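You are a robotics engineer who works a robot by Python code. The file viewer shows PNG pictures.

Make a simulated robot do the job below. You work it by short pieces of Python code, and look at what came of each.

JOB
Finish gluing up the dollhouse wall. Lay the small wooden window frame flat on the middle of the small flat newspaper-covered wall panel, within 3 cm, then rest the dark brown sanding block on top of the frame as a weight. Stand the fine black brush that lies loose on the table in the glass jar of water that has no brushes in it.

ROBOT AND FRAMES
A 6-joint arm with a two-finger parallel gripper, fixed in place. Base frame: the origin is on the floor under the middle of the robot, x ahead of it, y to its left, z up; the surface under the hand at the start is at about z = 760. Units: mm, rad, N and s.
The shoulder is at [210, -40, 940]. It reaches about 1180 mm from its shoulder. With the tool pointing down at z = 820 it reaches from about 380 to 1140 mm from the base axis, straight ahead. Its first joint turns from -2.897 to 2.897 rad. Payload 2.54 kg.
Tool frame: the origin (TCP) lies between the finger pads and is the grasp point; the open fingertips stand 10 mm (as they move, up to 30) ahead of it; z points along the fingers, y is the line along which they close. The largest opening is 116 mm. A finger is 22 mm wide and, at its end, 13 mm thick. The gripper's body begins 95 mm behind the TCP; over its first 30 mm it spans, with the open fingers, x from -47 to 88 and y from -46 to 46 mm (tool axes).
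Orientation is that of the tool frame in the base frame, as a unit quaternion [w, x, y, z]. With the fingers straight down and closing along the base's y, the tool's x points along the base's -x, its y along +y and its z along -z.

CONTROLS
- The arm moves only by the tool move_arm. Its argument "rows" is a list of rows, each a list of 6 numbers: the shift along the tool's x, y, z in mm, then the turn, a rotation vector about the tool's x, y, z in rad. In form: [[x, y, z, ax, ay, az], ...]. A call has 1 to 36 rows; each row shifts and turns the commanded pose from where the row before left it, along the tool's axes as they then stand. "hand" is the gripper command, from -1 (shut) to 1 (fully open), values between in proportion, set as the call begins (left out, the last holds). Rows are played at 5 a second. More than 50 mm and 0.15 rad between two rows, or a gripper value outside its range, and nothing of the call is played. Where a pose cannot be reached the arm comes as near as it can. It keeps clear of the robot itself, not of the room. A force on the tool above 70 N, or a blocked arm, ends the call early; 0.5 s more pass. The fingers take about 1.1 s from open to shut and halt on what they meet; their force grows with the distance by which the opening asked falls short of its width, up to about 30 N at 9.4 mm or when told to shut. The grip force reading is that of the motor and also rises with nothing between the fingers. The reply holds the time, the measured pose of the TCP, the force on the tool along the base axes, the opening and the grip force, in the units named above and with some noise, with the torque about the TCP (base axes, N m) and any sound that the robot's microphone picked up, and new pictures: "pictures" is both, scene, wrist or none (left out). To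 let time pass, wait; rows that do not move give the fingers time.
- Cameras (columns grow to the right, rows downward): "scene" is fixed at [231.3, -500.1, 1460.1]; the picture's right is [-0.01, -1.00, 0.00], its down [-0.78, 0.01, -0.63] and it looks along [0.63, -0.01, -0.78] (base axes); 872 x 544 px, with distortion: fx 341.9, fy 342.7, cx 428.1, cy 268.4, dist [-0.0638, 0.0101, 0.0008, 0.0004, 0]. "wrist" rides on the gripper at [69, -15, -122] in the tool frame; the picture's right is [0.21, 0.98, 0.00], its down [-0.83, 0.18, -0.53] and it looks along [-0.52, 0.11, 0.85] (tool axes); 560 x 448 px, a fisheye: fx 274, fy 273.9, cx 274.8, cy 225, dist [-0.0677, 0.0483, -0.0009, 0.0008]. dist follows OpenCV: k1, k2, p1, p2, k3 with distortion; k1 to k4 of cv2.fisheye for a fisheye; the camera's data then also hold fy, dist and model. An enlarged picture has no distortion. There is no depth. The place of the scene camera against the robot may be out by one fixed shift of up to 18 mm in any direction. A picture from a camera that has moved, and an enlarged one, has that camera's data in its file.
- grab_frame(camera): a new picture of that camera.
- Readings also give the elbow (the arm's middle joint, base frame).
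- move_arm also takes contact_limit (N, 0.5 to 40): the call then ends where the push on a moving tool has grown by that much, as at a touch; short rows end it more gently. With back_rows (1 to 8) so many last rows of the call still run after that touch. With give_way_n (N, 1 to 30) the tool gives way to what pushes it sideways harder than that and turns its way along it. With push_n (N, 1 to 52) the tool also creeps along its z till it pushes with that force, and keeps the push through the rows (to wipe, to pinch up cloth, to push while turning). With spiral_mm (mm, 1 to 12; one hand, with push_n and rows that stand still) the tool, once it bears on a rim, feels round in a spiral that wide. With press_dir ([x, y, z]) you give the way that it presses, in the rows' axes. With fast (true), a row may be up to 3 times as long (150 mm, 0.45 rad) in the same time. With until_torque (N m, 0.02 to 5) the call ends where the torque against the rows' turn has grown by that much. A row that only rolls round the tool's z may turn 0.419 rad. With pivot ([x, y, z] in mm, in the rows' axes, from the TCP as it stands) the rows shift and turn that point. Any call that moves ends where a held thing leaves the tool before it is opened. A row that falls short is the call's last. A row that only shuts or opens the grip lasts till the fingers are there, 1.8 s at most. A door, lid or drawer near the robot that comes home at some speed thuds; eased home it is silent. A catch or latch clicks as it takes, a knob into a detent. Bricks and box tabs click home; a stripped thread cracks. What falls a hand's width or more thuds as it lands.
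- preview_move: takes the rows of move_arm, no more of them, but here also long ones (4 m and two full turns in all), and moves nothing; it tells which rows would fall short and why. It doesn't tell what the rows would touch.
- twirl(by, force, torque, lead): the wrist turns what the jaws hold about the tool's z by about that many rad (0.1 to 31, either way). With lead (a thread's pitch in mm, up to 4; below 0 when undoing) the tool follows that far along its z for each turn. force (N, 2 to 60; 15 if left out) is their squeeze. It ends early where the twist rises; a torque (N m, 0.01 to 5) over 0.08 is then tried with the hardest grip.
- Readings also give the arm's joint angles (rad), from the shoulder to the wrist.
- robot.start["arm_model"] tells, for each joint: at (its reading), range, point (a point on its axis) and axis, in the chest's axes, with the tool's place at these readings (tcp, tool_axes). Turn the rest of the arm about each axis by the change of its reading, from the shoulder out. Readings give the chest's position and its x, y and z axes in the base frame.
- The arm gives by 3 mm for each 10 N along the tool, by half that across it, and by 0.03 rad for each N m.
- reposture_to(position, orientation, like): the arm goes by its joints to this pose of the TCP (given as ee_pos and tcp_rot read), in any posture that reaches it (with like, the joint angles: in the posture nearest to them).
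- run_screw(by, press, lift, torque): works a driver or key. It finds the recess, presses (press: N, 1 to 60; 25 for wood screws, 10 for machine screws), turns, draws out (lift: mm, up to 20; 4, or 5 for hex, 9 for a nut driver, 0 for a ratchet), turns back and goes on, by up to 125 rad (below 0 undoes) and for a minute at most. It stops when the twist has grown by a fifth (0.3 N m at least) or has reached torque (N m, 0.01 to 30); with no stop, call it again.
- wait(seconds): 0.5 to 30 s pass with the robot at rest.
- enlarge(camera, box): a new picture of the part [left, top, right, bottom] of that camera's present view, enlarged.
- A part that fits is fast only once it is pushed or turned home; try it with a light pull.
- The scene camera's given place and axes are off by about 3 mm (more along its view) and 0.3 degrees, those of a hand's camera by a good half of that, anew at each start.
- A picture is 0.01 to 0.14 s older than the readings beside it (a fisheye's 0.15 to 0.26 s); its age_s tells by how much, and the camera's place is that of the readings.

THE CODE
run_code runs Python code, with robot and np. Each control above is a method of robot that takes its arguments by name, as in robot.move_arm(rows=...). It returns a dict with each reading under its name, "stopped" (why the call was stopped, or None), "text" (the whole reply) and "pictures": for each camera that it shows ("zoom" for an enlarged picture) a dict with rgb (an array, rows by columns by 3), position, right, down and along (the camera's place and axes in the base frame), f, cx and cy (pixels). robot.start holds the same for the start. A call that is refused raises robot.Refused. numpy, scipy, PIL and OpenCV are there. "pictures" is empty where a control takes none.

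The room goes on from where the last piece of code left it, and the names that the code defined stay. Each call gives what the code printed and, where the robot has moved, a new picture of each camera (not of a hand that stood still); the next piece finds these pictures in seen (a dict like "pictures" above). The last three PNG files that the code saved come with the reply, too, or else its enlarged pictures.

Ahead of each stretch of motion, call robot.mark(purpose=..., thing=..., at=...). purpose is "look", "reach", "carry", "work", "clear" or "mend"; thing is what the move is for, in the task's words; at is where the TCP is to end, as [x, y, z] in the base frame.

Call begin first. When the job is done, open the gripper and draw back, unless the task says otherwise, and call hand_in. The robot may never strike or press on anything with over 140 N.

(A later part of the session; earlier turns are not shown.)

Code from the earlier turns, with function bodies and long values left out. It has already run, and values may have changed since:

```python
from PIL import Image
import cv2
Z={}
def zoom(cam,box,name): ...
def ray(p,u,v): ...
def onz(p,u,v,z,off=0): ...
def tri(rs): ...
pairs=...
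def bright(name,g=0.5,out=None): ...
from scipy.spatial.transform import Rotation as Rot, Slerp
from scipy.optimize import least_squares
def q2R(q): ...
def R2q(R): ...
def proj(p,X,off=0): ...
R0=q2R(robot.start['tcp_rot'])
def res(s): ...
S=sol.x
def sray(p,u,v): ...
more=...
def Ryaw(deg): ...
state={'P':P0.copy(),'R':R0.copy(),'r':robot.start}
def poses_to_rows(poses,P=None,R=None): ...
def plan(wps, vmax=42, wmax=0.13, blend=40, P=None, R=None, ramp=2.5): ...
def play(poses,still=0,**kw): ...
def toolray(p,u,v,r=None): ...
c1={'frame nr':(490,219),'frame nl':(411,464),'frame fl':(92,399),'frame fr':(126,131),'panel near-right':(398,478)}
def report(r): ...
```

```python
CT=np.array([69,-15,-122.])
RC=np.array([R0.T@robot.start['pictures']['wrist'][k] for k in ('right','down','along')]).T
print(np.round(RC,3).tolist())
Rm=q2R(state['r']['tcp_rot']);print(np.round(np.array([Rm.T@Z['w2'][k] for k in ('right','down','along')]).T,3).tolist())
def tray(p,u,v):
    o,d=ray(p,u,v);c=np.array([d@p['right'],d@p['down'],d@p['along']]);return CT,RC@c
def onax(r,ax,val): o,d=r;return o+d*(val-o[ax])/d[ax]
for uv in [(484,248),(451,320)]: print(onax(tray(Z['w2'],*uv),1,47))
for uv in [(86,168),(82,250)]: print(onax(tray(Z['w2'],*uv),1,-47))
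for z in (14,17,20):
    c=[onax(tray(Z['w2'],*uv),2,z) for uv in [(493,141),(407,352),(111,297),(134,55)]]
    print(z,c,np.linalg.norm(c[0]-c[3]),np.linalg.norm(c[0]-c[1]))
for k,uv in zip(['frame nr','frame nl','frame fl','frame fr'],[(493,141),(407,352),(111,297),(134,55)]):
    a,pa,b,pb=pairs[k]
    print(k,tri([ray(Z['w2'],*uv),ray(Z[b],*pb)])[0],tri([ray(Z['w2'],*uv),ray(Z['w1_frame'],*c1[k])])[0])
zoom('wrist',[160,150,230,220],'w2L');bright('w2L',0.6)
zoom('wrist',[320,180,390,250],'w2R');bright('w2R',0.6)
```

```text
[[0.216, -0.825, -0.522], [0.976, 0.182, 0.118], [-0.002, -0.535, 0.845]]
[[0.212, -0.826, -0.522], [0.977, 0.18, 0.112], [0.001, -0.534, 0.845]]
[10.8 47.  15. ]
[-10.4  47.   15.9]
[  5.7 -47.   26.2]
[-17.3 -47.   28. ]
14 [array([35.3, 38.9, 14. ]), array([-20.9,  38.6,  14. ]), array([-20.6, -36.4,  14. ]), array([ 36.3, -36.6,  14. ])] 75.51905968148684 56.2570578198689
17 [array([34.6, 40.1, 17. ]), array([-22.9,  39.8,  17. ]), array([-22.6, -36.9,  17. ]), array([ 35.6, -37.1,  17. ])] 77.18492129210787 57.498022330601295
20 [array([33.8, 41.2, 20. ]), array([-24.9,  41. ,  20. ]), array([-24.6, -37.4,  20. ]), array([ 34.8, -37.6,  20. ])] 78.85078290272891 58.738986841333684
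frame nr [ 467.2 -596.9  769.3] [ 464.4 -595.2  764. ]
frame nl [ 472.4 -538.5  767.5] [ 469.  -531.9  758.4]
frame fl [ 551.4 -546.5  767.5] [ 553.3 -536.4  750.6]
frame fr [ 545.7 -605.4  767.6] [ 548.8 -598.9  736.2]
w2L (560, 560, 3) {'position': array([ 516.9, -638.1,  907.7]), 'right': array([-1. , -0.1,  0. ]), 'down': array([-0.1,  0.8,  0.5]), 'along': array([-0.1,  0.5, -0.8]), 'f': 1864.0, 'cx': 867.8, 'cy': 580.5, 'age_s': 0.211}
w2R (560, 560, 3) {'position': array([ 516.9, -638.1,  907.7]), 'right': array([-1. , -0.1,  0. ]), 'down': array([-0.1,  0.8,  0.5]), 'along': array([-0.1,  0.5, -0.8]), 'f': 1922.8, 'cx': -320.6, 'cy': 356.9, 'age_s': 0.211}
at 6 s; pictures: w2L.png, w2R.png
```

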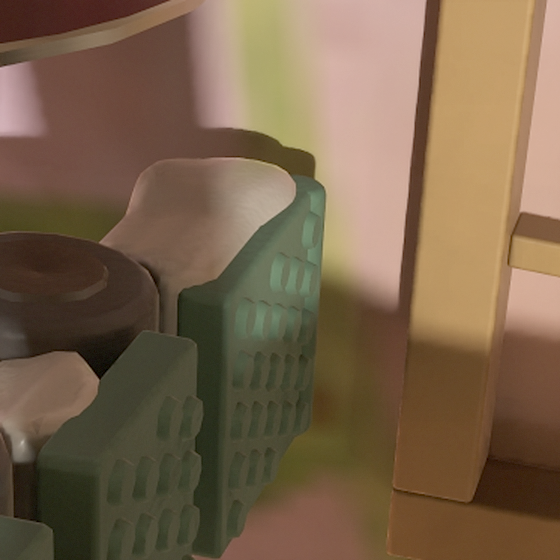

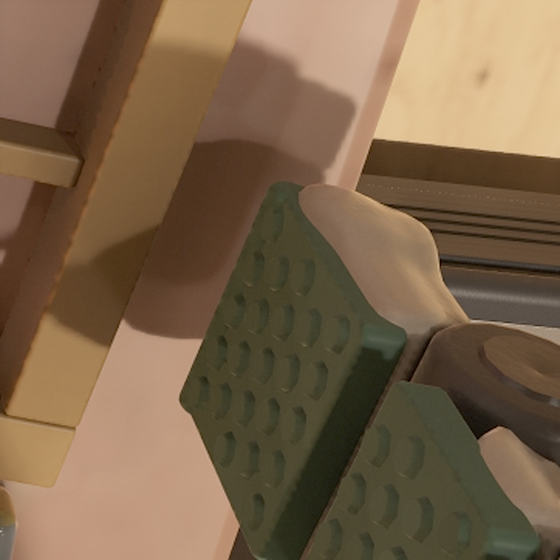

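```python
robot.mark(purpose='reach',thing='small wooden window frame',at=[510,-566,780])
P=state['P'].copy();R=state['R']
r=play([(P+np.array([0,-0.3*i,-d]),R) for i,d in enumerate([3,5.5,7.5,9,10,11],1)],hand=0.48,contact_limit=2.5)
zoom('wrist',[170,140,380,290],'w3');bright('w3',0.7)
```

```text
stopped stopped in row 3: the force on the tool changed by as much as was asked; the commanded pose now lies on the row's line, as far along as the tool got t 6.8 pos [ 509.9 -565.7  782.7] F [-0.7 -0.6  0.2] T [0.02, 0.02, 0.01] gap 86.1 gf 0.0 q [1.052, 0.557, 0.0, 2.388, 0.0, 1.578, -2.524]
joints allow a turn about the tool's z of: [5.411, -0.349]
stopped in row 3: the force on the tool changed by as much as was asked; the commanded pose now lies on the row's line, as far along as the tool got
cmd-meas [0. 0. 0.] [0. 0. 0.]
w3 (560, 560, 3) {'position': array([ 518.4, -639.5,  904.2]), 'right': array([-1. , -0.1,  0. ]), 'down': array([-0.1,  0.8,  0.5]), 'along': array([-0.1,  0.5, -0.8]), 'f': 659.5, 'cx': 279.2, 'cy': 308.0, 'age_s': 0.198}
at 7 s; pictures: scene, wrist, w3.png
```

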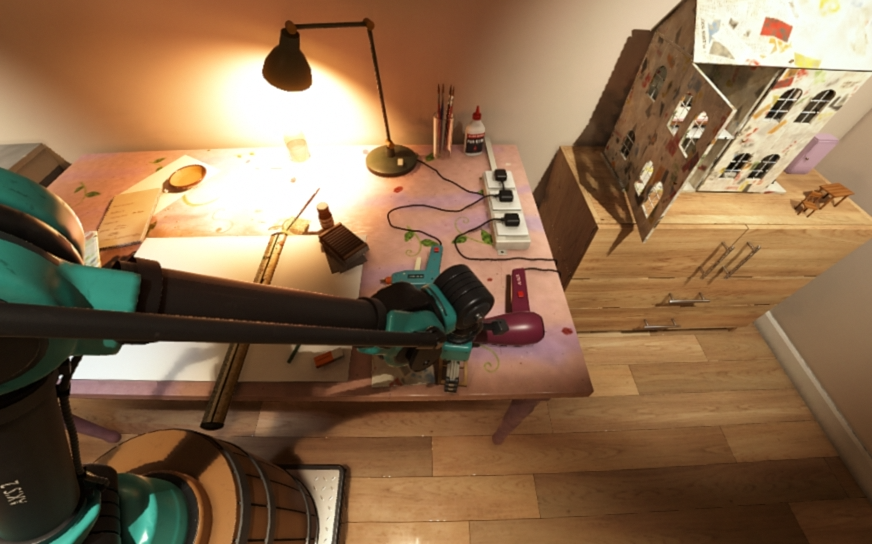

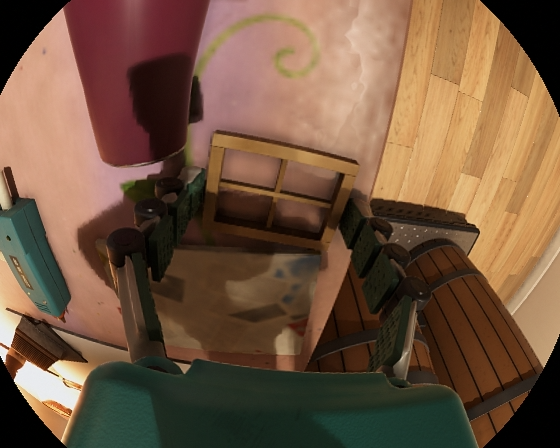

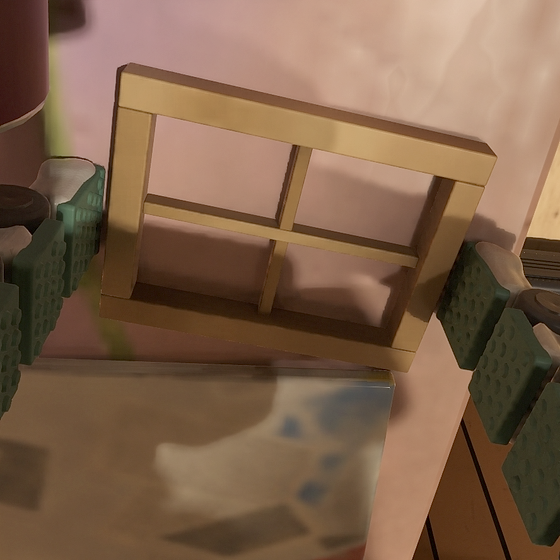

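```python
pc=[onz(Z['w_frame'],*pairs[k][3],765) for k in ['panel near-right','panel near-left','panel far-left','panel far-right']]
ps_=[onz(Z['z_frame'],*pairs[k][1],765,S) for k in ['panel near-right','panel near-left','panel far-left','panel far-right']]
print(pc,np.mean(pc,0),ps_,np.mean(ps_,0))
robot.mark(purpose='reach',thing='small wooden window frame',at=[510,-566,784])
P=state['P'].copy();R=state['R']
r=play([(P+[0,0,1.8],R)],still=4,hand=0.27)
if 75.5<r['finger_gap']<83:
    robot.mark(purpose='carry',thing='small wooden window frame',at=[555,-456,790])
    r=play(plan([([511,-563,822],Ryaw(85)),([555,-456,822],Ryaw(93.8)),([555,-456,797],Ryaw(93.8))],vmax=24,blend=25))
zoom('wrist',[150,110,400,310],'w4');bright('w4',0.7)
```

```text
[array([ 476., -531.,  765.]), array([ 466.1, -401.5,  765. ]), array([ 635.8, -390.3,  765. ]), array([ 646.8, -520.9,  765. ])] [ 556.2 -460.9  765. ] [array([ 477.8, -525.7,  765. ]), array([ 470.5, -398.4,  765. ]), array([ 636.9, -386.6,  765. ]), array([ 645.1, -514.5,  765. ])] [ 557.6 -456.3  765. ]
stopped None t 7.9 pos [ 509.9 -565.8  785. ] F [-0.3  0.5  0.2] T [-0.03, 0.02, -0.01] gap 80.0 gf 15.6 q [1.051, 0.552, 0.0, 2.386, -0.003, 1.571, -2.522]
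mean force: [-0.13, 0.2, 0.31]
joints allow a turn about the tool's z of: [5.411, -0.349]
cmd-meas [ 0.   0.1 -0.5] [ 0.4 -0.1 -0. ]
stopped None t 10.2 pos [ 555.1 -454.9  796.7] F [ 0.5 -0.3  0.9] T [0.0, -0.01, 0.01] gap 80.0 gf 15.6 q [0.878, 0.426, 0.0, 2.44, 0.0, 1.569, -2.519]
joints allow a turn about the tool's z of: [5.411, -0.349]
cmd-meas [-0.1 -1.1  0.3] [ 0.1  0.1 -0.1]
w4 (560, 560, 3) {'position': array([ 573.5, -524.6,  918.4]), 'right': array([-1. , -0.3,  0. ]), 'down': array([-0.2,  0.8,  0.5]), 'along': array([-0.2,  0.5, -0.8]), 'f': 519.5, 'cx': 279.3, 'cy': 316.8, 'age_s': 0.188}
at 10 s; pictures: scene, wrist, w4.png
```

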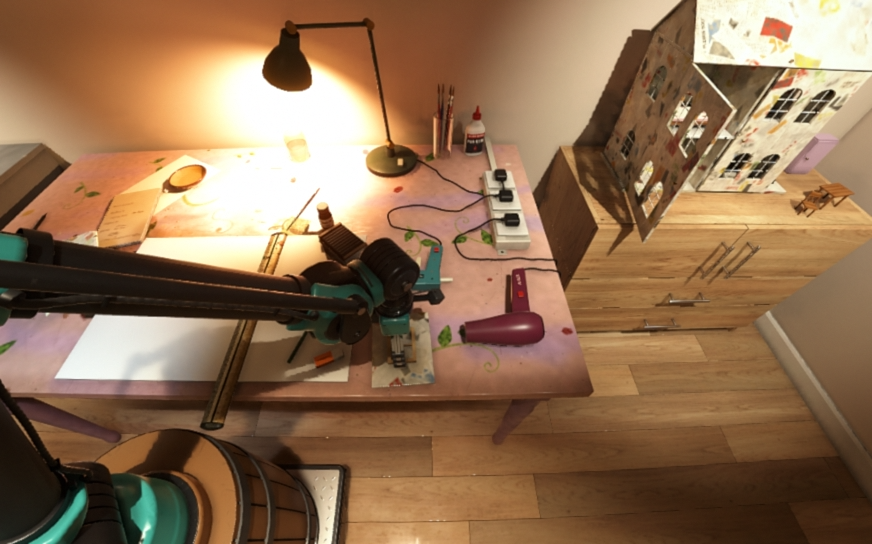

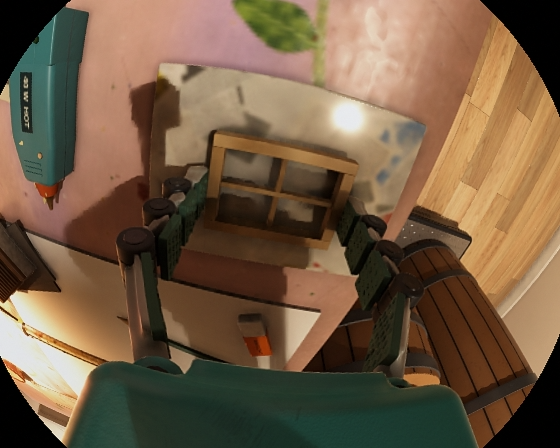

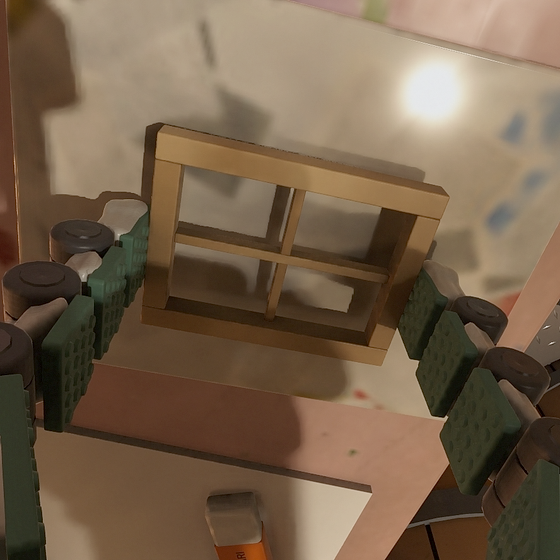

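```python
W4=seen['wrist']
print([onz(W4,*uv,765) for uv in [(160,63),(426,126),(358,277)]])
robot.mark(purpose='carry',thing='small wooden window frame',at=[555.5,-456,789])
P=state['P'].copy();R=state['R']
r=play([(P+np.array([0.5,0,-d]),R) for d in [3,5.5,7.5,9,10.5,12]],contact_limit=2.5)
tablepts=['spot','spot2']
def res2(s):
    r=res(s)
    for k in tablepts:
        a,pa,b,pb=pairs[k];o,d=ray(Z[a],*pa)
        r.append(tri([(o+s,d),ray(Z[b],*pb)])[0][2]-760)
    return r
sol=least_squares(res2,S);S=sol.x;print(S,np.linalg.norm(S))
for k,(a,pa,b,pb) in {**pairs,**more}.items():
    X,rs=tri([sray(Z[a],*pa),ray(Z[b],*pb)]);print(k,X,rs[0])
print([onz(Z['z_block2'],*uv,790,S) for uv in [(424,368),(229,198),(400,96),(600,254)]])
print([onz(Z['w_block2'],*uv,790) for uv in [(250,182),(466,385),(321,462),(100,273)]])
```

```text
[array([ 639.5, -517.8,  765. ]), array([ 475.8, -528.9,  765. ]), array([ 468.6, -403.1,  765. ])]
stopped stopped in row 4: the force on the tool changed by as much as was asked; the commanded pose now lies on the row's line, as far along as the tool got t 11.4 pos [ 554.1 -455.8  792.2] F [ 0.2  0.9 -0.6] T [0.01, -0.02, -0.03] gap 80.0 gf 15.8 q [0.878, 0.435, 0.0, 2.454, -0.002, 1.569, -2.517]
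joints allow a turn about the tool's z of: [5.411, -0.349]
stopped in row 4: the force on the tool changed by as much as was asked; the commanded pose now lies on the row's line, as far along as the tool got
cmd-meas [0. 0. 0.] [0. 0. 0.]
[ -9.8 -15.1  -4.7] 18.560519616601418
panel near-right [ 476.3 -531.7  764.2] [-0.2  0.  -0.1]
panel near-left [ 467.8 -403.1  763.3] [-1.4  0.4 -0.4]
panel far-left [ 637.  -391.5  763. ] [-0.2  0.  -0.1]
panel far-right [ 645.8 -520.6  764.6] [ 0.9 -0.1  0.5]
frame nr [ 468.5 -597.9  767.1] [ 0.3 -0.1  0.1]
frame nl [ 473.9 -538.4  767.2] [-0.2  0.1 -0.1]
frame fl [ 554.1 -547.   767.2] [ 0.3 -0.1  0.2]
frame fr [ 548.7 -606.6  766.2] [ 0.6 -0.1  0.3]
brush tip [1118.  -177.4  763.9] [-0.1 -0.  -0.2]
brush end [ 924.9 -115.2  761.3] [-0.4 -0.  -0.4]
spot [1164.3  -76.7  760.3] [-0.3 -0.1 -0.5]
spot2 [1106.6 -431.4  759.8] [-0.4 -0.1 -0.5]
inkcap [ 944.9 -232.8  835.6] [-0. -0. -0.]
nozzle [ 580.9 -602.8  781.8] [ 0.2 -0.   0.1]
blk top near-left [ 798.4 -303.1  784.6] [-1.5  0.1 -1.3]
blk top far-left [ 876.6 -224.6  788.8] [-0.2 -0.  -0.2]
blk top far-right [ 926.7 -277.3  790.5] [0.3 0.  0.3]
blk bot near-left [ 784.4 -310.5  771.3] [ 0.2 -0.   0.2]
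blk bot far-left [ 872.3 -221.5  770.5] [0.3 0.  0.2]
sheet1 [ 762.7 -298.1  765.1] [ 0. -0.  0.]
sheet2 [ 763.4 -274.5  763.5] [-0.  0. -0.]
paper corner [ 904.1 -351.2  762. ] [0.6 0.  0.6]
[array([ 796.2, -304.5,  790. ]), array([ 875.9, -225. ,  790. ]), array([ 926.6, -277.3,  790. ]), array([ 847.2, -357.7,  790. ])]
[array([ 794.9, -302.6,  790. ]), array([ 875. , -224.3,  790. ]), array([ 928. , -277.6,  790. ]), array([ 848.3, -356.2,  790. ])]
at 11 s; pictures: scene, wrist
```

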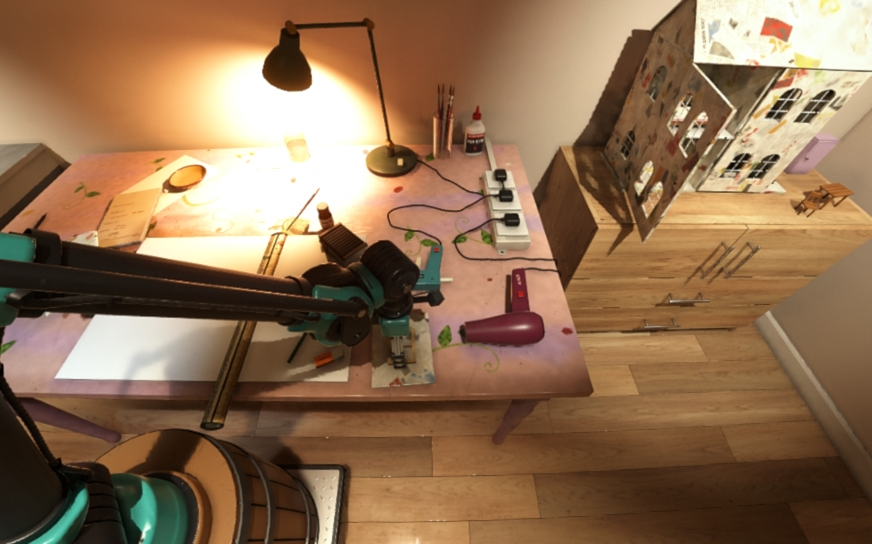

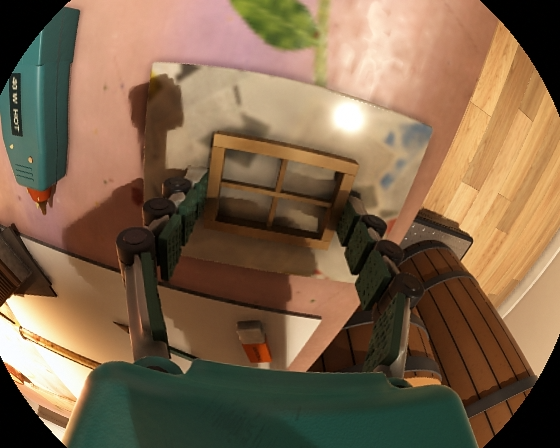

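```python
robot.mark(purpose='clear',thing='small wooden window frame',at=[554,-456,792])
r=play([],still=2,hand=0.72)
robot.mark(purpose='reach',thing='dark brown sanding block',at=[861,-291,795])
P=state['P'].copy()
r=play(plan([(P+[0,0,55],Ryaw(93.8)),([700,-378,880],Ryaw(68)),([861,-291,865],Ryaw(45))],vmax=38,blend=45))
zoom('wrist',[190,80,370,280],'w5');bright('w5',0.5)
zoom('scene',[350,295,500,400],'z5')
```

```text
stopped None t 12.4 pos [ 554.3 -455.3  791.7] F [-0.5 -0.3  0.5] T [-0.01, -0.03, 0.0] gap 100.0 gf 0.1 q [0.878, 0.436, 0.0, 2.452, 0.0, 1.571, -2.517]
mean force: [-0.02, 0.04, 0.1]
joints allow a turn about the tool's z of: [5.411, -0.349]
cmd-meas [-0.2 -0.5  0.5] [-0.2 -0.2  0. ]
stopped None t 15.5 pos [ 862.  -292.8  864.4] F [-0.6  0.4  0.8] T [-0.01, -0.02, 0.0] gap 100.0 gf 0.1 q [0.367, 0.606, 0.0, 2.086, -0.005, 1.567, -1.148]
joints allow a turn about the tool's z of: [4.014, -1.745]
cmd-meas [-1.   1.8  0.6] [0.3 0.1 0.2]
w5 (560, 560, 3) {'position': array([ 821.4, -353. ,  986.8]), 'right': array([-0.8,  0.5, -0. ]), 'down': array([0.5, 0.7, 0.5]), 'along': array([ 0.3,  0.4, -0.8]), 'f': 662.9, 'cx': 263.5, 'cy': 417.7, 'age_s': 0.206}
z5 (545, 872, 3) {'position': array([ 231.3, -500.1, 1460.1]), 'right': array([-0., -1.,  0.]), 'down': array([-0.8,  0. , -0.6]), 'along': array([ 0.6, -0. , -0.8]), 'f': 1753.9, 'cx': 452.3, 'cy': -136.4, 'age_s': 0.042}
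at 15 s; pictures: scene, wrist, w5.png, z5.png
```

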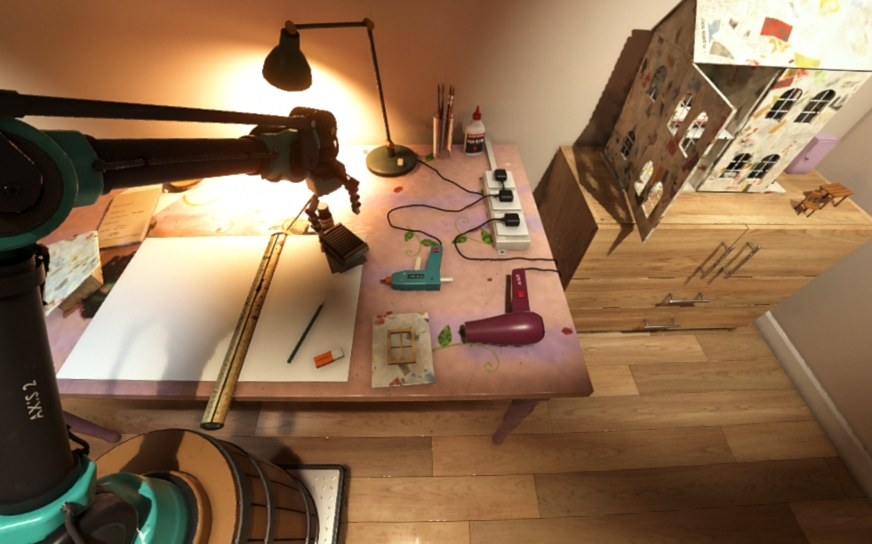

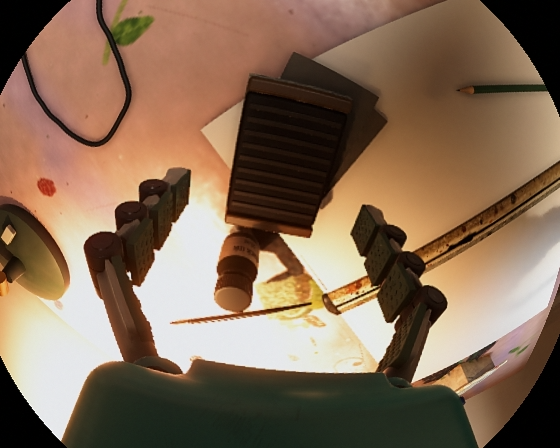

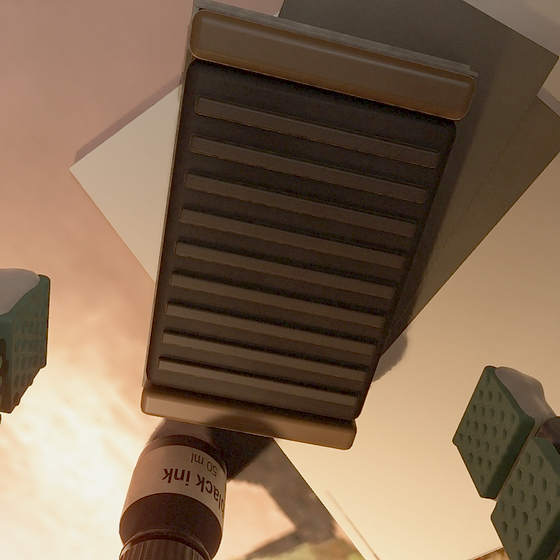

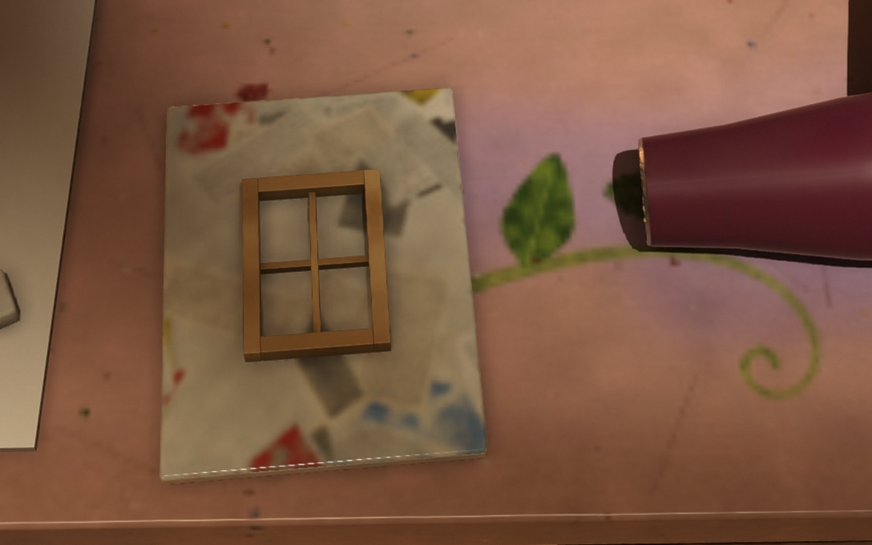

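```python
W5=seen['wrist'];r5=state['r']
fc=[onz(Z['z5'],*uv,773,S) for uv in [(243,179),(380,170),(390,343),(244,354)]];print('frame',fc,np.mean(fc,0))
ps_=[onz(Z['z_frame'],*pairs[k][1],765,S) for k in ['panel near-right','panel near-left','panel far-left','panel far-right']];print('panel',np.mean(ps_,0))
# rib ends: first rib (near) and last rib (far)
for a,b in [((198,104),(570,238)),((437,160),(408,343)),((160,362),(424,126)),((350,402),(268,220)),((70,167),(609,195)),((558,56),(405,494))]:
    print(tri([ray(Z['w5'],*a),sray(Z['z_block2'],*b)]))
for a,b in [((437,160),(263,215)),((350,402),(418,360)),((70,167),(153,340)),((558,56),(288,70))]:
    print('ww',tri([ray(Z['w5'],*a),ray(Z['w_block2'],*b)]))
bc=[onz(Z['w5'],*uv,788) for uv in [(194,9),(478,78),(353,450),(140,413)]];print(bc,np.mean(bc,0))
d=bc[3]+bc[2]-bc[0]-bc[1];print(np.degrees(np.arctan2(d[1],d[0])),np.linalg.norm(d)/2,np.linalg.norm(bc[0]-bc[1]))
zoom('wrist',[160,240,350,380],'w5_brush')
zoom('wrist',[0,180,100,320],'w5_lamp')
```

```text
frame [array([ 594.6, -429.1,  773. ]), array([ 598.2, -488.8,  773. ]), array([ 518.5, -493.8,  773. ]), array([ 514.6, -434.4,  773. ])] [ 556.5 -461.5  773. ]
panel [ 556.4 -461.9  765. ]
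(array([ 849.7, -345.8,  795. ]), [array([ 0.5, -2. , -0. ]), array([-0.5,  2. ,  0. ])])
(array([ 802.3, -298.4,  796. ]), [array([ 0. , -1. , -0.3]), array([-0. ,  1. ,  0.3])])
(array([ 902.7, -290.3,  798.1]), [array([ 0. , -0.7, -0.2]), array([-0. ,  0.7,  0.2])])
(array([ 859.2, -242.9,  796.1]), [array([-0. , -0.2, -0.1]), array([0. , 0.2, 0.1])])
(array([ 899. , -350.9,  765.4]), [array([ 0.5, -1.3,  0.1]), array([-0.5,  1.3, -0.1])])
(array([ 758.8, -298.4,  770.4]), [array([ 0.1, -1.3, -0.4]), array([-0.1,  1.3,  0.4])])
ww (array([ 802.7, -296.7,  796.3]), [array([0.5, 0.7, 0.1]), array([-0.5, -0.7, -0.1])])
ww (array([ 860. , -241.5,  795.3]), [array([0.5, 0.5, 0.4]), array([-0.5, -0.5, -0.4])])
ww (array([ 897.9, -349. ,  768.7]), [array([0.4, 0.6, 0.2]), array([-0.4, -0.6, -0.2])])
ww (array([ 758.7, -296.6,  770.3]), [array([0.2, 0.3, 0. ]), array([-0.2, -0.3, -0. ])])
[array([ 838.1, -361.9,  788. ]), array([ 783.4, -308.1,  788. ]), array([ 869.8, -219.5,  788. ]), array([ 925.5, -273.9,  788. ])] [ 854.2 -290.8  788. ]
45.47307229487601 123.9010790385518 76.73919059221382
w5_brush (560, 560, 3) {'position': array([ 821.4, -353. ,  986.8]), 'right': array([-0.8,  0.5, -0. ]), 'down': array([0.5, 0.7, 0.5]), 'along': array([ 0.3,  0.4, -0.8]), 'f': 660.3, 'cx': 344.6, 'cy': 29.0, 'age_s': 0.206}
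w5_lamp (560, 560, 3) {'position': array([ 821.4, -353. ,  986.8]), 'right': array([-0.8,  0.5, -0. ]), 'down': array([0.5, 0.7, 0.5]), 'along': array([ 0.3,  0.4, -0.8]), 'f': 568.1, 'cx': 994.1, 'cy': 185.0, 'age_s': 0.206}
at 15 s; pictures: w5_brush.png, w5_lamp.png
```

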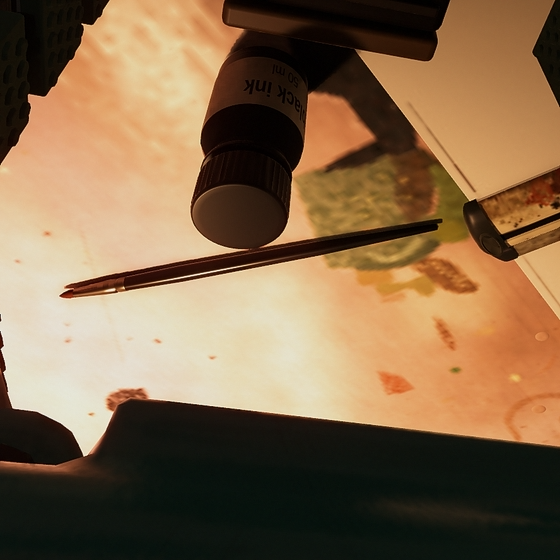

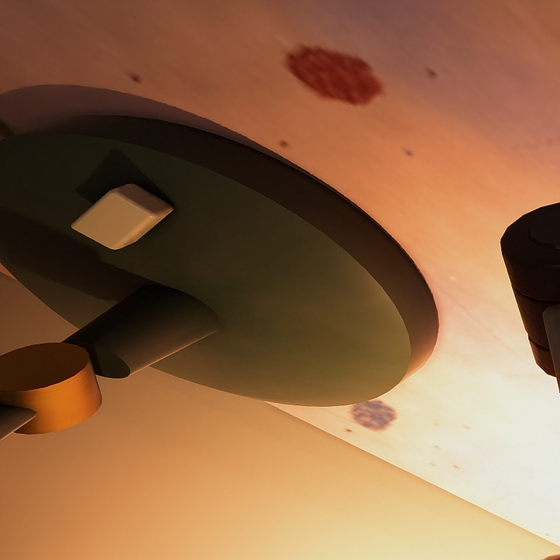

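```python
robot.mark(purpose='reach',thing='dark brown sanding block',at=[854,-292,800])
r=play(plan([([854,-292,835],Ryaw(45.5)),([854,-292,800],Ryaw(45.5))],vmax=20,blend=20))
if r['stopped'] is None and np.linalg.norm(r['force'])<4:
    r=play([],still=4,hand=0.0)
zoom('wrist',[160,90,400,320],'w6');bright('w6',0.5)
```

```text
stopped None t 17.0 pos [ 856.1 -293.7  800.2] F [ 0.  -0.8  0.7] T [-0.01, 0.04, -0.04] gap 100.0 gf 0.2 q [0.372, 0.674, 0.0, 2.225, -0.003, 1.566, -1.162]
joints allow a turn about the tool's z of: [4.189, -1.745]
cmd-meas [-2.1  1.7 -0.2] [0.3 0.1 0.2]
stopped None t 18.8 pos [ 856.4 -293.6  800.5] F [ 0.5 -0.8  2.7] T [-0.05, -0.01, 0.03] gap 76.2 gf 30.4 q [0.372, 0.675, 0.0, 2.224, -0.003, 1.567, -1.162]
mean force: [0.56, -0.27, 1.29]
joints allow a turn about the tool's z of: [4.189, -1.745]
cmd-meas [-2.4  1.6 -0.5] [0.2 0.1 0.2]
w6 (560, 560, 3) {'position': array([ 817.9, -354. ,  923.1]), 'right': array([-0.8,  0.5, -0. ]), 'down': array([0.5, 0.7, 0.5]), 'along': array([ 0.3,  0.4, -0.8]), 'f': 528.2, 'cx': 265.4, 'cy': 333.0, 'age_s': 0.19}
at 19 s; pictures: scene, wrist, w6.png
```

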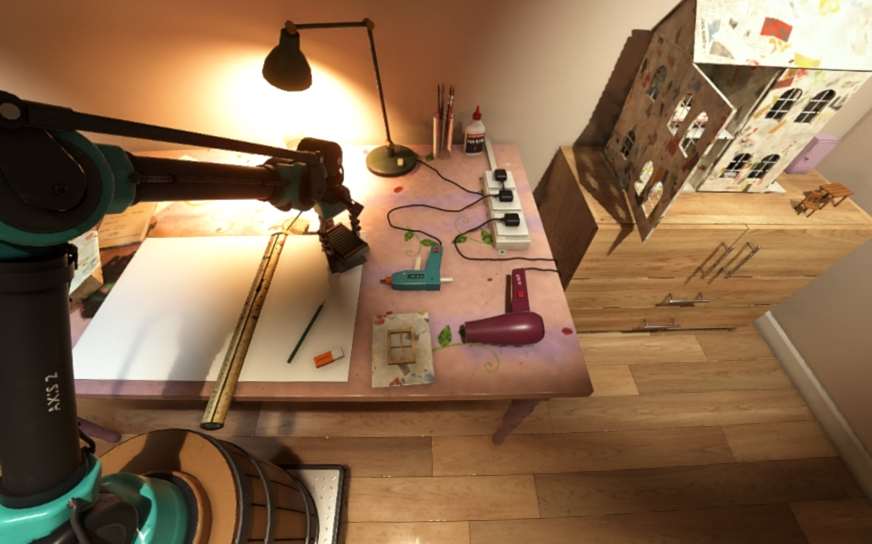

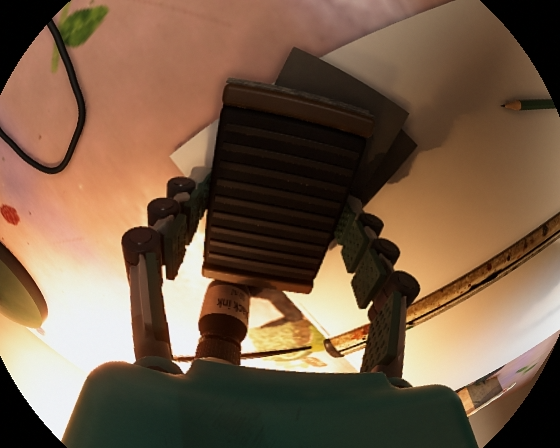

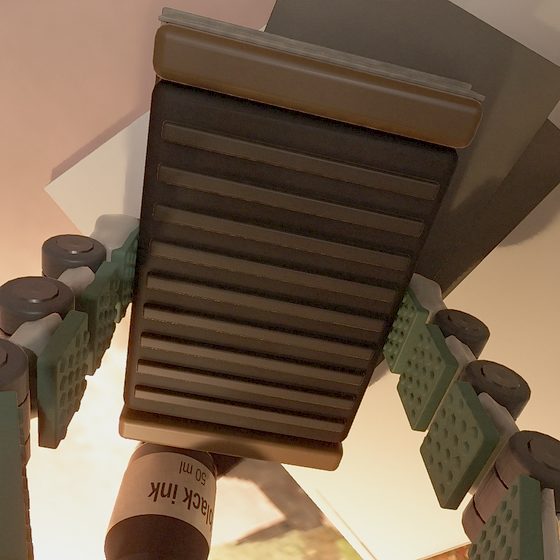

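```python
bt=[onax(tray(Z['w6'],*uv),2,8) for uv in [(156,22),(485,102),(339,472),(118,436)]];print(bt,np.mean(bt,0))
off=np.mean(bt,0);off[2]=0;off[1]=0
T=np.array([555,-460,0])-Ryaw(3.8)@off;print(T)
robot.mark(purpose='carry',thing='dark brown sanding block',at=[float(T[0]),float(T[1]),808])
P=state['P'].copy()
r=play(plan([(P+[-3,-2,72],Ryaw(45.5)),(T+[0,0,872],Ryaw(3.8)),(T+[0,0,819],Ryaw(3.8))],vmax=32,blend=40,ramp=3.5))
zoom('wrist',[160,90,400,320],'w7');bright('w7',0.5)
zoom('scene',[350,295,500,400],'z7')
```

```text
[array([ 60. , -36.5,   8. ]), array([60.4, 38.6,  8. ]), array([-61.9,  40.6,   8. ]), array([-61.3, -36. ,   8. ])] [-0.7  1.7  8. ]
[ 554.3 -460.     0. ]
stopped None t 22.8 pos [ 555.5 -458.5  817.3] F [ 0.  -0.5 -0.8] T [0.03, 0.01, -0.02] gap 76.2 gf 29.7 q [0.881, 0.391, 0.0, 2.384, 0.0, 1.566, -0.948]
joints allow a turn about the tool's z of: [3.84, -1.92]
cmd-meas [-1.2 -1.5  1.7] [0.2 0.2 0.1]
w7 (560, 560, 3) {'position': array([ 486.2, -480.1,  940.3]), 'right': array([-0.3,  1. , -0. ]), 'down': array([0.8, 0.2, 0.5]), 'along': array([ 0.5,  0.1, -0.8]), 'f': 528.2, 'cx': 265.4, 'cy': 333.0, 'age_s': 0.19}
z7 (545, 872, 3) {'position': array([ 231.3, -500.1, 1460.1]), 'right': array([-0., -1.,  0.]), 'down': array([-0.8,  0. , -0.6]), 'along': array([ 0.6, -0. , -0.8]), 'f': 1753.9, 'cx': 452.3, 'cy': -136.4, 'age_s': 0.026}
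at 23 s; pictures: scene, wrist, w7.png, z7.png
```

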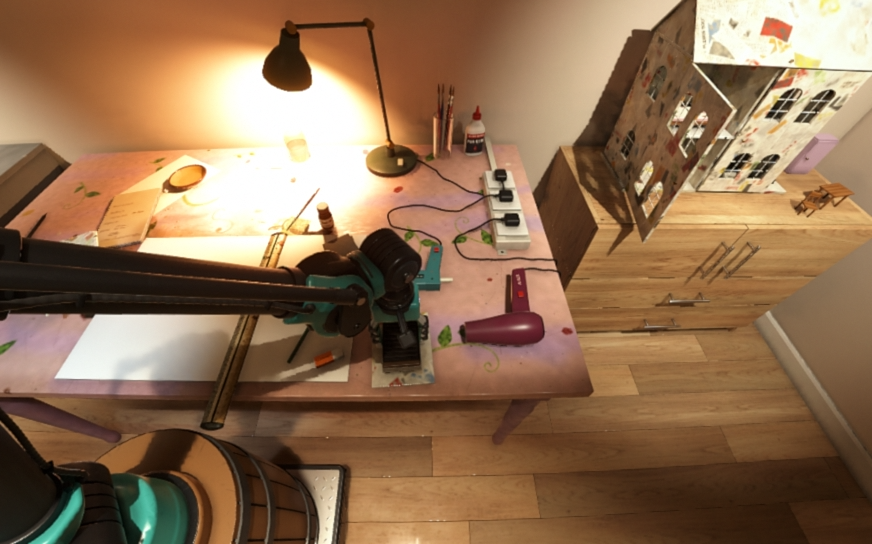

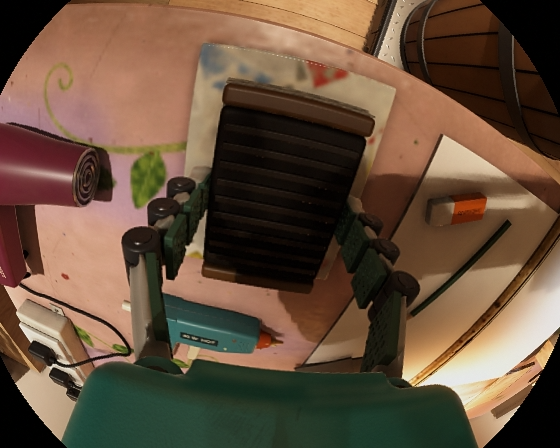

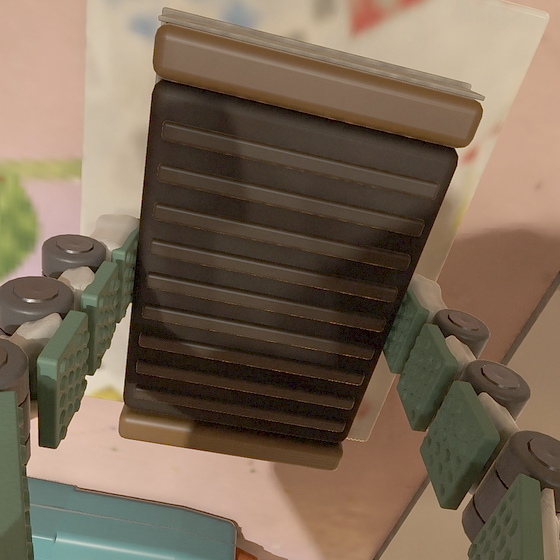

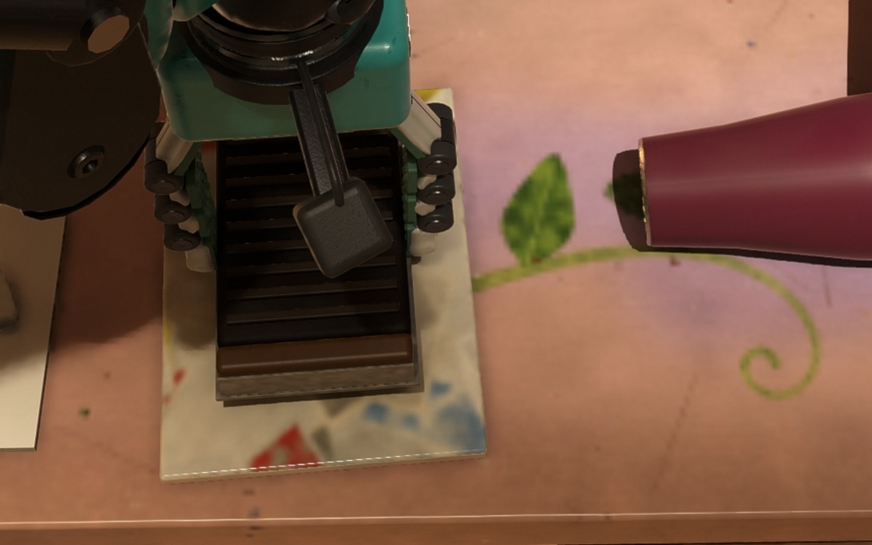

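```python
robot.mark(purpose='carry',thing='dark brown sanding block',at=[554.5,-460,807])
P=state['P'].copy();R=state['R']
r=play([(P+np.array([0,0,-d]),R) for d in [4,7.5,10,12,13.5,15,16.5,18,19.5]],contact_limit=3.5)
zoom('scene',[255,10,385,100],'z_lamp2');bright('z_lamp2',0.5)
zoom('scene',[350,120,440,190],'z_lamp3');bright('z_lamp3',0.6)
zoom('scene',[262,178,345,245],'z_brush')
```

```text
stopped stopped in row 7: the force on the tool changed by as much as was asked; the commanded pose now lies on the row's line, as far along as the tool got t 24.8 pos [ 554.7 -458.1  806.4] F [-0.3  0.6  0.5] T [0.02, -0.01, 0.01] gap 76.2 gf 30.0 q [0.881, 0.412, 0.0, 2.414, 0.0, 1.566, -0.948]
joints allow a turn about the tool's z of: [3.84, -1.92]
stopped in row 7: the force on the tool changed by as much as was asked; the commanded pose now lies on the row's line, as far along as the tool got
cmd-meas [0. 0. 0.] [0. 0. 0.]
z_lamp2 (545, 872, 3) {'position': array([ 231.3, -500.1, 1460.1]), 'right': array([-0., -1.,  0.]), 'down': array([-0.8,  0. , -0.6]), 'along': array([ 0.6, -0. , -0.8]), 'f': 1842.7, 'cx': 1046.6, 'cy': 1466.5, 'age_s': 0.033}
z_lamp3 (545, 872, 3) {'position': array([ 231.3, -500.1, 1460.1]), 'right': array([-0., -1.,  0.]), 'down': array([-0.8,  0. , -0.6]), 'along': array([ 0.6, -0. , -0.8]), 'f': 2588.7, 'cx': 690.8, 'cy': 1139.7, 'age_s': 0.033}
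z_brush (545, 872, 3) {'position': array([ 231.3, -500.1, 1460.1]), 'right': array([-0., -1.,  0.]), 'down': array([-0.8,  0. , -0.6]), 'along': array([ 0.6, -0. , -0.8]), 'f': 2712.6, 'cx': 1439.7, 'cy': 731.2, 'age_s': 0.033}
at 25 s; pictures: scene, wrist, z_lamp2.png, z_lamp3.png, z_brush.png
```

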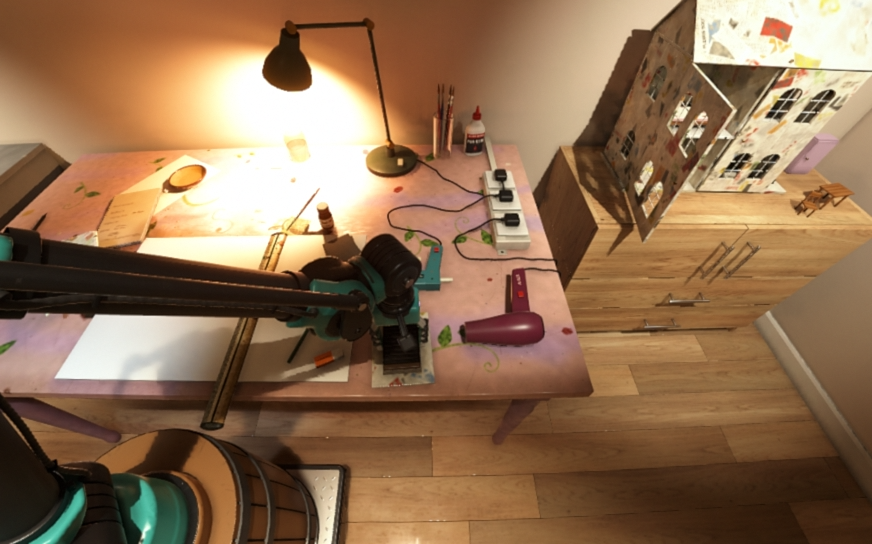

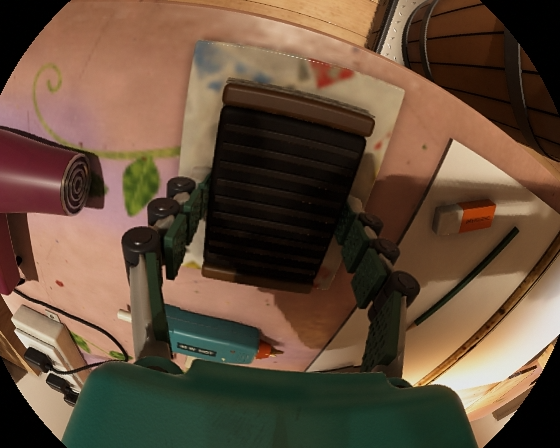

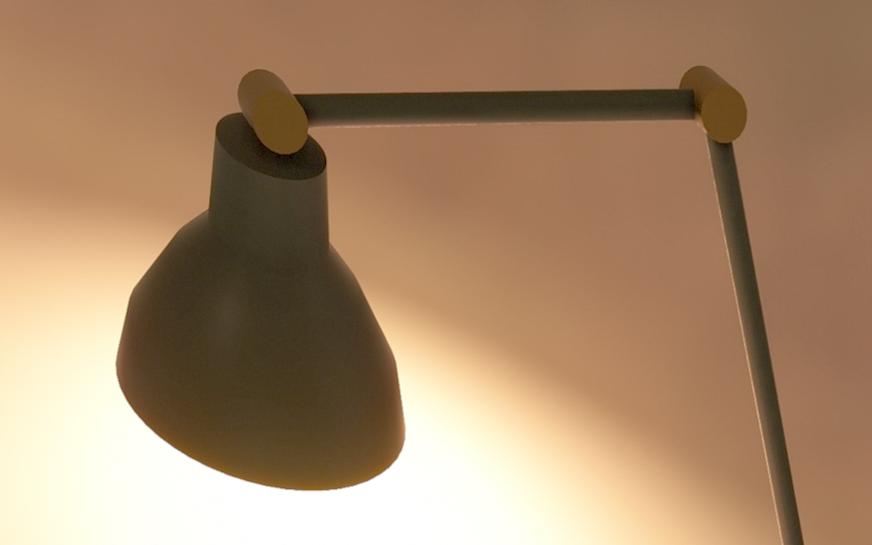

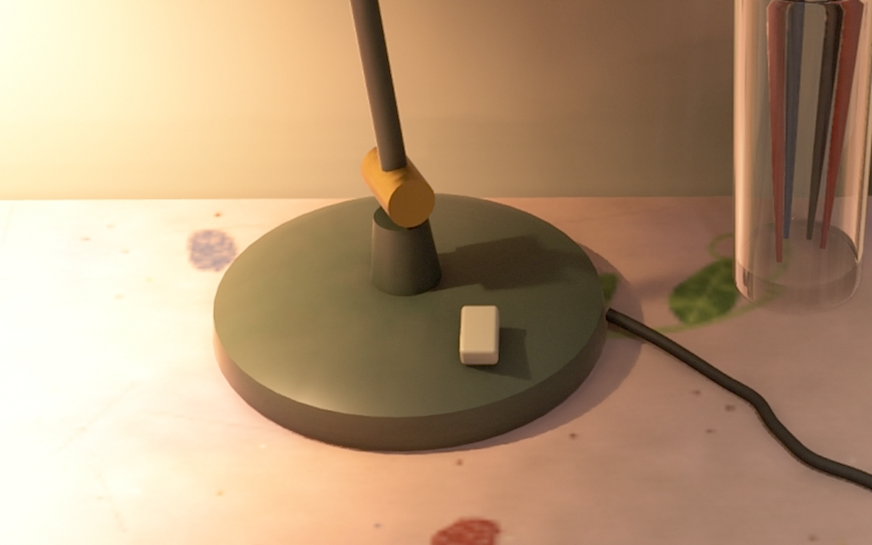

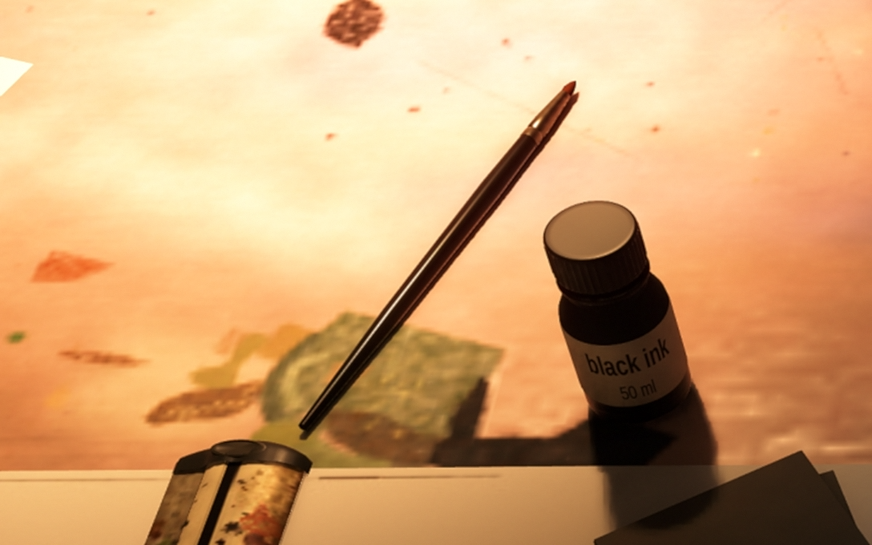

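```python
print('switch',tri([sray(Z['z_lamp3'],480,330),ray(Z['w5_lamp'],115,220)]))
H1,rs=tri([sray(Z['z_lamp3'],411,205),ray(Z['w5_lamp'],38,366)]);print('hinge1 near',H1,rs)
ns=[]
for nm,a,b in [('z_lamp3',(411,205),(385,170)),('z_lamp2',(724,113),(702,94)),('z_lamp2',(281,123),(263,99))]:
    n=np.cross(ray(Z[nm],*a)[1],ray(Z[nm],*b)[1]);d=np.cross(n,[0,0,1]);d/=np.linalg.norm(d);d*=np.sign(d[0]);ns.append(d);print(np.degrees(np.arctan2(d[1],d[0])))
def onplane(r,X,n): o,d=r;return o+d*((X-o)@n)/(d@n)
for ang in (25,30,35):
    n=np.array([np.cos(np.radians(ang)),np.sin(np.radians(ang)),0])
    H2=onplane(sray(Z['z_lamp2'],724,113),H1,n);H3=onplane(sray(Z['z_lamp2'],281,123),H1,n)
    D=[np.linalg.norm(onplane(sray(Z[nm],*a),H1,n)-onplane(sray(Z[nm],*b),H1,n)) for nm,a,b in [('z_lamp3',(387,205),(435,205)),('z_lamp2',(701,113),(747,113)),('z_lamp2',(254,123),(308,123))]]
    H1f=onz(Z['z_lamp3'],385,170,H1[2],S);Hm=(H1+H1f)/2
    print(ang,H2,H3,np.array(D),'rim',[onplane(sray(Z['z_lamp2'],*uv),Hm,n) for uv in [(117,368),(261,400),(405,432)]])
print('brush',tri([sray(Z['z_brush'],575,81),ray(Z['w5_brush'],59,296),ray(Z['w_block'],381,446)]),tri([sray(Z['z_brush'],304,429),ray(Z['w5_brush'],438,227),ray(Z['w_block'],483,297)]))
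print([onz(Z['w5_brush'],*uv,764) for uv in [(59,296),(438,227)]],[onz(Z['z_brush'],*uv,764,S) for uv in [(575,81),(304,429)]])
J=onz(Z['z_jar2'],448,375,760,S);print('jar base',J,[onz(Z['z_jar2'],*uv,760,S) for uv in [(440,434),(547,365),(350,395)]])
for z in (850,860,870,880): print(z,onz(Z['z_jar2'],363,117,z,S),[onz(Z['z_jar2'],*uv,z,S) for uv in [(266,130),(461,104),(340,165),(387,69)]])
print('table back',onz(Z['z_jar2'],200,267,760,S))
```

```text
switch (array([1209.3, -436.6,  793.8]), [array([0.1, 0.1, 0.1]), array([-0.1, -0.1, -0.1])])
hinge1 near [1242.6 -407.7  834.3] [array([0.2, 0.4, 0.4]), array([-0.2, -0.4, -0.4])]
24.78315612789026
24.82216537690006
25.87308781957235
25 [1230.7 -382.2 1186.9] [1149.1 -207.1 1205.8] [22.6 21.9 21.7] rim [array([1122.2, -114. , 1122.2]), array([1145.7, -164.4, 1099.6]), array([1171.2, -219.1, 1075.1])]
30 [1228.1 -382.6 1187.6] [1130.4 -213.3 1210.9] [23.7 22.6 21.6] rim [array([1096.8, -125.3, 1131.6]), array([1124.1, -172.6, 1107.9]), array([1154. , -224.4, 1082. ])]
35 [1225.3 -382.9 1188.4] [1111.  -219.7 1216.1] [25.1 23.5 21.7] rim [array([1070.9, -136.8, 1141.1]), array([1101.9, -181. , 1116.4]), array([1136.2, -230. , 1089.1])]
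brush (array([1117.6, -177.5,  764.6]), [array([-0.5,  0.6, -0.4]), array([ 0.2, -0.4, -0.1]), array([ 0.3, -0.1,  0.5])]) (array([ 921.6, -115.9,  763.9]), [array([-0.4,  1.1,  0.2]), array([ 0.3, -0.4, -0.3]), array([ 0.1, -0.7,  0.1])])
[array([1118.3, -176.5,  764. ]), array([ 921.5, -115.3,  764. ])] [array([1119.5, -177.6,  764. ]), array([ 921.8, -117.2,  764. ])]
jar base [1297.   -70.9  760. ] [array([1258.9,  -76.4,  760. ]), array([1303.1, -106.9,  760. ]), array([1284.4,  -37. ,  760. ])]
850 [1320.9  -61.5  850. ] [array([1312.4,  -28.9,  850. ]), array([1329.4,  -94.9,  850. ]), array([1288.4,  -61.2,  850. ]), array([1354.5,  -62.3,  850. ])]
860 [1302.7  -69.   860. ] [array([1294.4,  -36.9,  860. ]), array([1311.1, -101.8,  860. ]), array([1270.8,  -68.7,  860. ]), array([1335.8,  -69.8,  860. ])]
870 [1284.6  -76.5  870. ] [array([1276.4,  -44.9,  870. ]), array([1292.8, -108.8,  870. ]), array([1253.2,  -76.2,  870. ]), array([1317.1,  -77.2,  870. ])]
880 [1266.4  -84.   880. ] [array([1258.4,  -53. ,  880. ]), array([1274.5, -115.7,  880. ]), array([1235.5,  -83.7,  880. ]), array([1298.4,  -84.7,  880. ])]
table back [1372.5   42.9  760. ]
at 25 s; pictures: none, as the robot has not moved
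```

```python
SH=np.array([210.4,-40.1,939.9])
def rz(a): return Rot.from_euler('z',a).as_matrix()
def ry(a): return Rot.from_euler('y',a).as_matrix()
def rx(a): return Rot.from_euler('x',a).as_matrix()
RT=np.array([[0,0,1],[0,1,0],[-1,0,0.]])
def fk(q):
    B=rz(-q[0]);E=SH+B@np.array([np.sin(q[1]),0,np.cos(q[1])])*445.2
    F=E+B@np.array([np.sin(q[3]),0,np.cos(q[3])])*394.9;W=F+B@np.array([100,0,0.])
    R=B@rx(q[4])@ry(q[5])@rx(q[6])@RT
    return W+R[:,2]*245,R,(E,F,W)
def ik(P,R):
    W=np.array(P)-245*R[:,2]-SH;yaw=np.arctan2(W[1],W[0]);r=np.hypot(W[0],W[1])-100;D=np.hypot(r,W[2])
    a=np.arctan2(r,W[2]);q2=a-np.arccos((445.2**2+D*D-394.9**2)/(2*445.2*D));q4=a+np.arccos((394.9**2+D*D-445.2**2)/(2*394.9*D))
    e=Rot.from_matrix(rz(-yaw)@R@RT.T).as_euler('XYX')
    return np.array([-yaw,q2,0,q4,*e])
q=state['r']['joint angles'];Pf,Rf,(E,F,W)=fk(q);print(Pf,state['r']['ee_pos'],np.round(ik(state['P'],state['R']),3).tolist(),q)
p=zoom('scene',[270,215,450,385],'z_wr');im=(255*(p['rgb']/255.)**0.6).astype(np.uint8).copy()
def dot(im,p,X,c=(255,255,0),off=0,rad=3):
    u=proj(p,X,off);cv2.circle(im,(int(round(u[0])),int(round(u[1]))),rad,c,-1)
for X in (F,W,W+[0,0,50],W-[0,0,65],Pf): dot(im,p,X,off=S)
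for a in np.linspace(0,6.28,40): dot(im,p,W+50*np.array([np.cos(a),np.sin(a),0]),(0,255,0),S,1)
Image.fromarray(im).save('z_wr.png')
def Rjar(h,lean):
    h=np.radians(h);l=np.radians(lean);z=np.array([np.cos(h),np.sin(h),0]);u=np.array([-np.sin(h),np.cos(h),0])
    x=np.cos(l)*np.array([0,0,1.])+np.sin(l)*u
    return np.array([x,np.cross(z,x),z]).T
G=np.array([980.,-134.2,791]);RG=Ryaw(-17.3)
print(np.round(ik(G,RG),2).tolist())
for h in(-25,-30,-35):
    for lean,tipz,du in((10,885,0),(22,766,-20)):
        R=Rjar(h,lean);u=np.array([-np.sin(np.radians(h)),np.cos(np.radians(h)),0]);P=np.array([1297,-71,tipz])+du*u+145*R[:,0]-26*R[:,2]
        print(h,lean,P,np.round(ik(P,R),2).tolist())
```

```text
[ 555.4 -458.3  807.9] [554.7, -458.1, 806.4] [0.881, 0.414, 0.0, 2.418, -0.001, 1.566, -0.945] [0.881, 0.412, 0.0, 2.414, 0.0, 1.566, -0.948]
z_wr (545, 872, 3) {'position': array([ 231.3, -500.1, 1460.1]), 'right': array([-0., -1.,  0.]), 'down': array([-0.8,  0. , -0.6]), 'along': array([ 0.6, -0. , -0.8]), 'f': 1078.1, 'cx': 655.8, 'cy': 170.7, 'age_s': 0.033}
[0.12, 0.85, 0.0, 2.1, 0.0, 1.57, 0.18]
-25 10 [1284.1  -37.2 1027.8] [-0.12, 1.05, 0.0, 1.91, -1.57, 0.56, -1.75]
-25 22 [1287.9  -28.9  900.4] [-0.13, 1.22, 0.0, 2.08, -1.57, 0.57, -1.95]
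-30 10 [1287.1  -36.2 1027.8] [-0.15, 1.1, 0.0, 1.87, -1.57, 0.67, -1.75]
-30 22 [1291.6  -28.3  900.4] [-0.15, 1.27, 0.0, 2.03, -1.57, 0.68, -1.95]
-35 10 [1290.1  -35.5 1027.8] [-0.16, 1.15, 0.0, 1.81, -1.57, 0.77, -1.75]
-35 22 [1295.4  -28.   900.4] [-0.17, 1.32, 0.0, 1.96, -1.57, 0.78, -1.95]
at 25 s; pictures: z_wr.png
```

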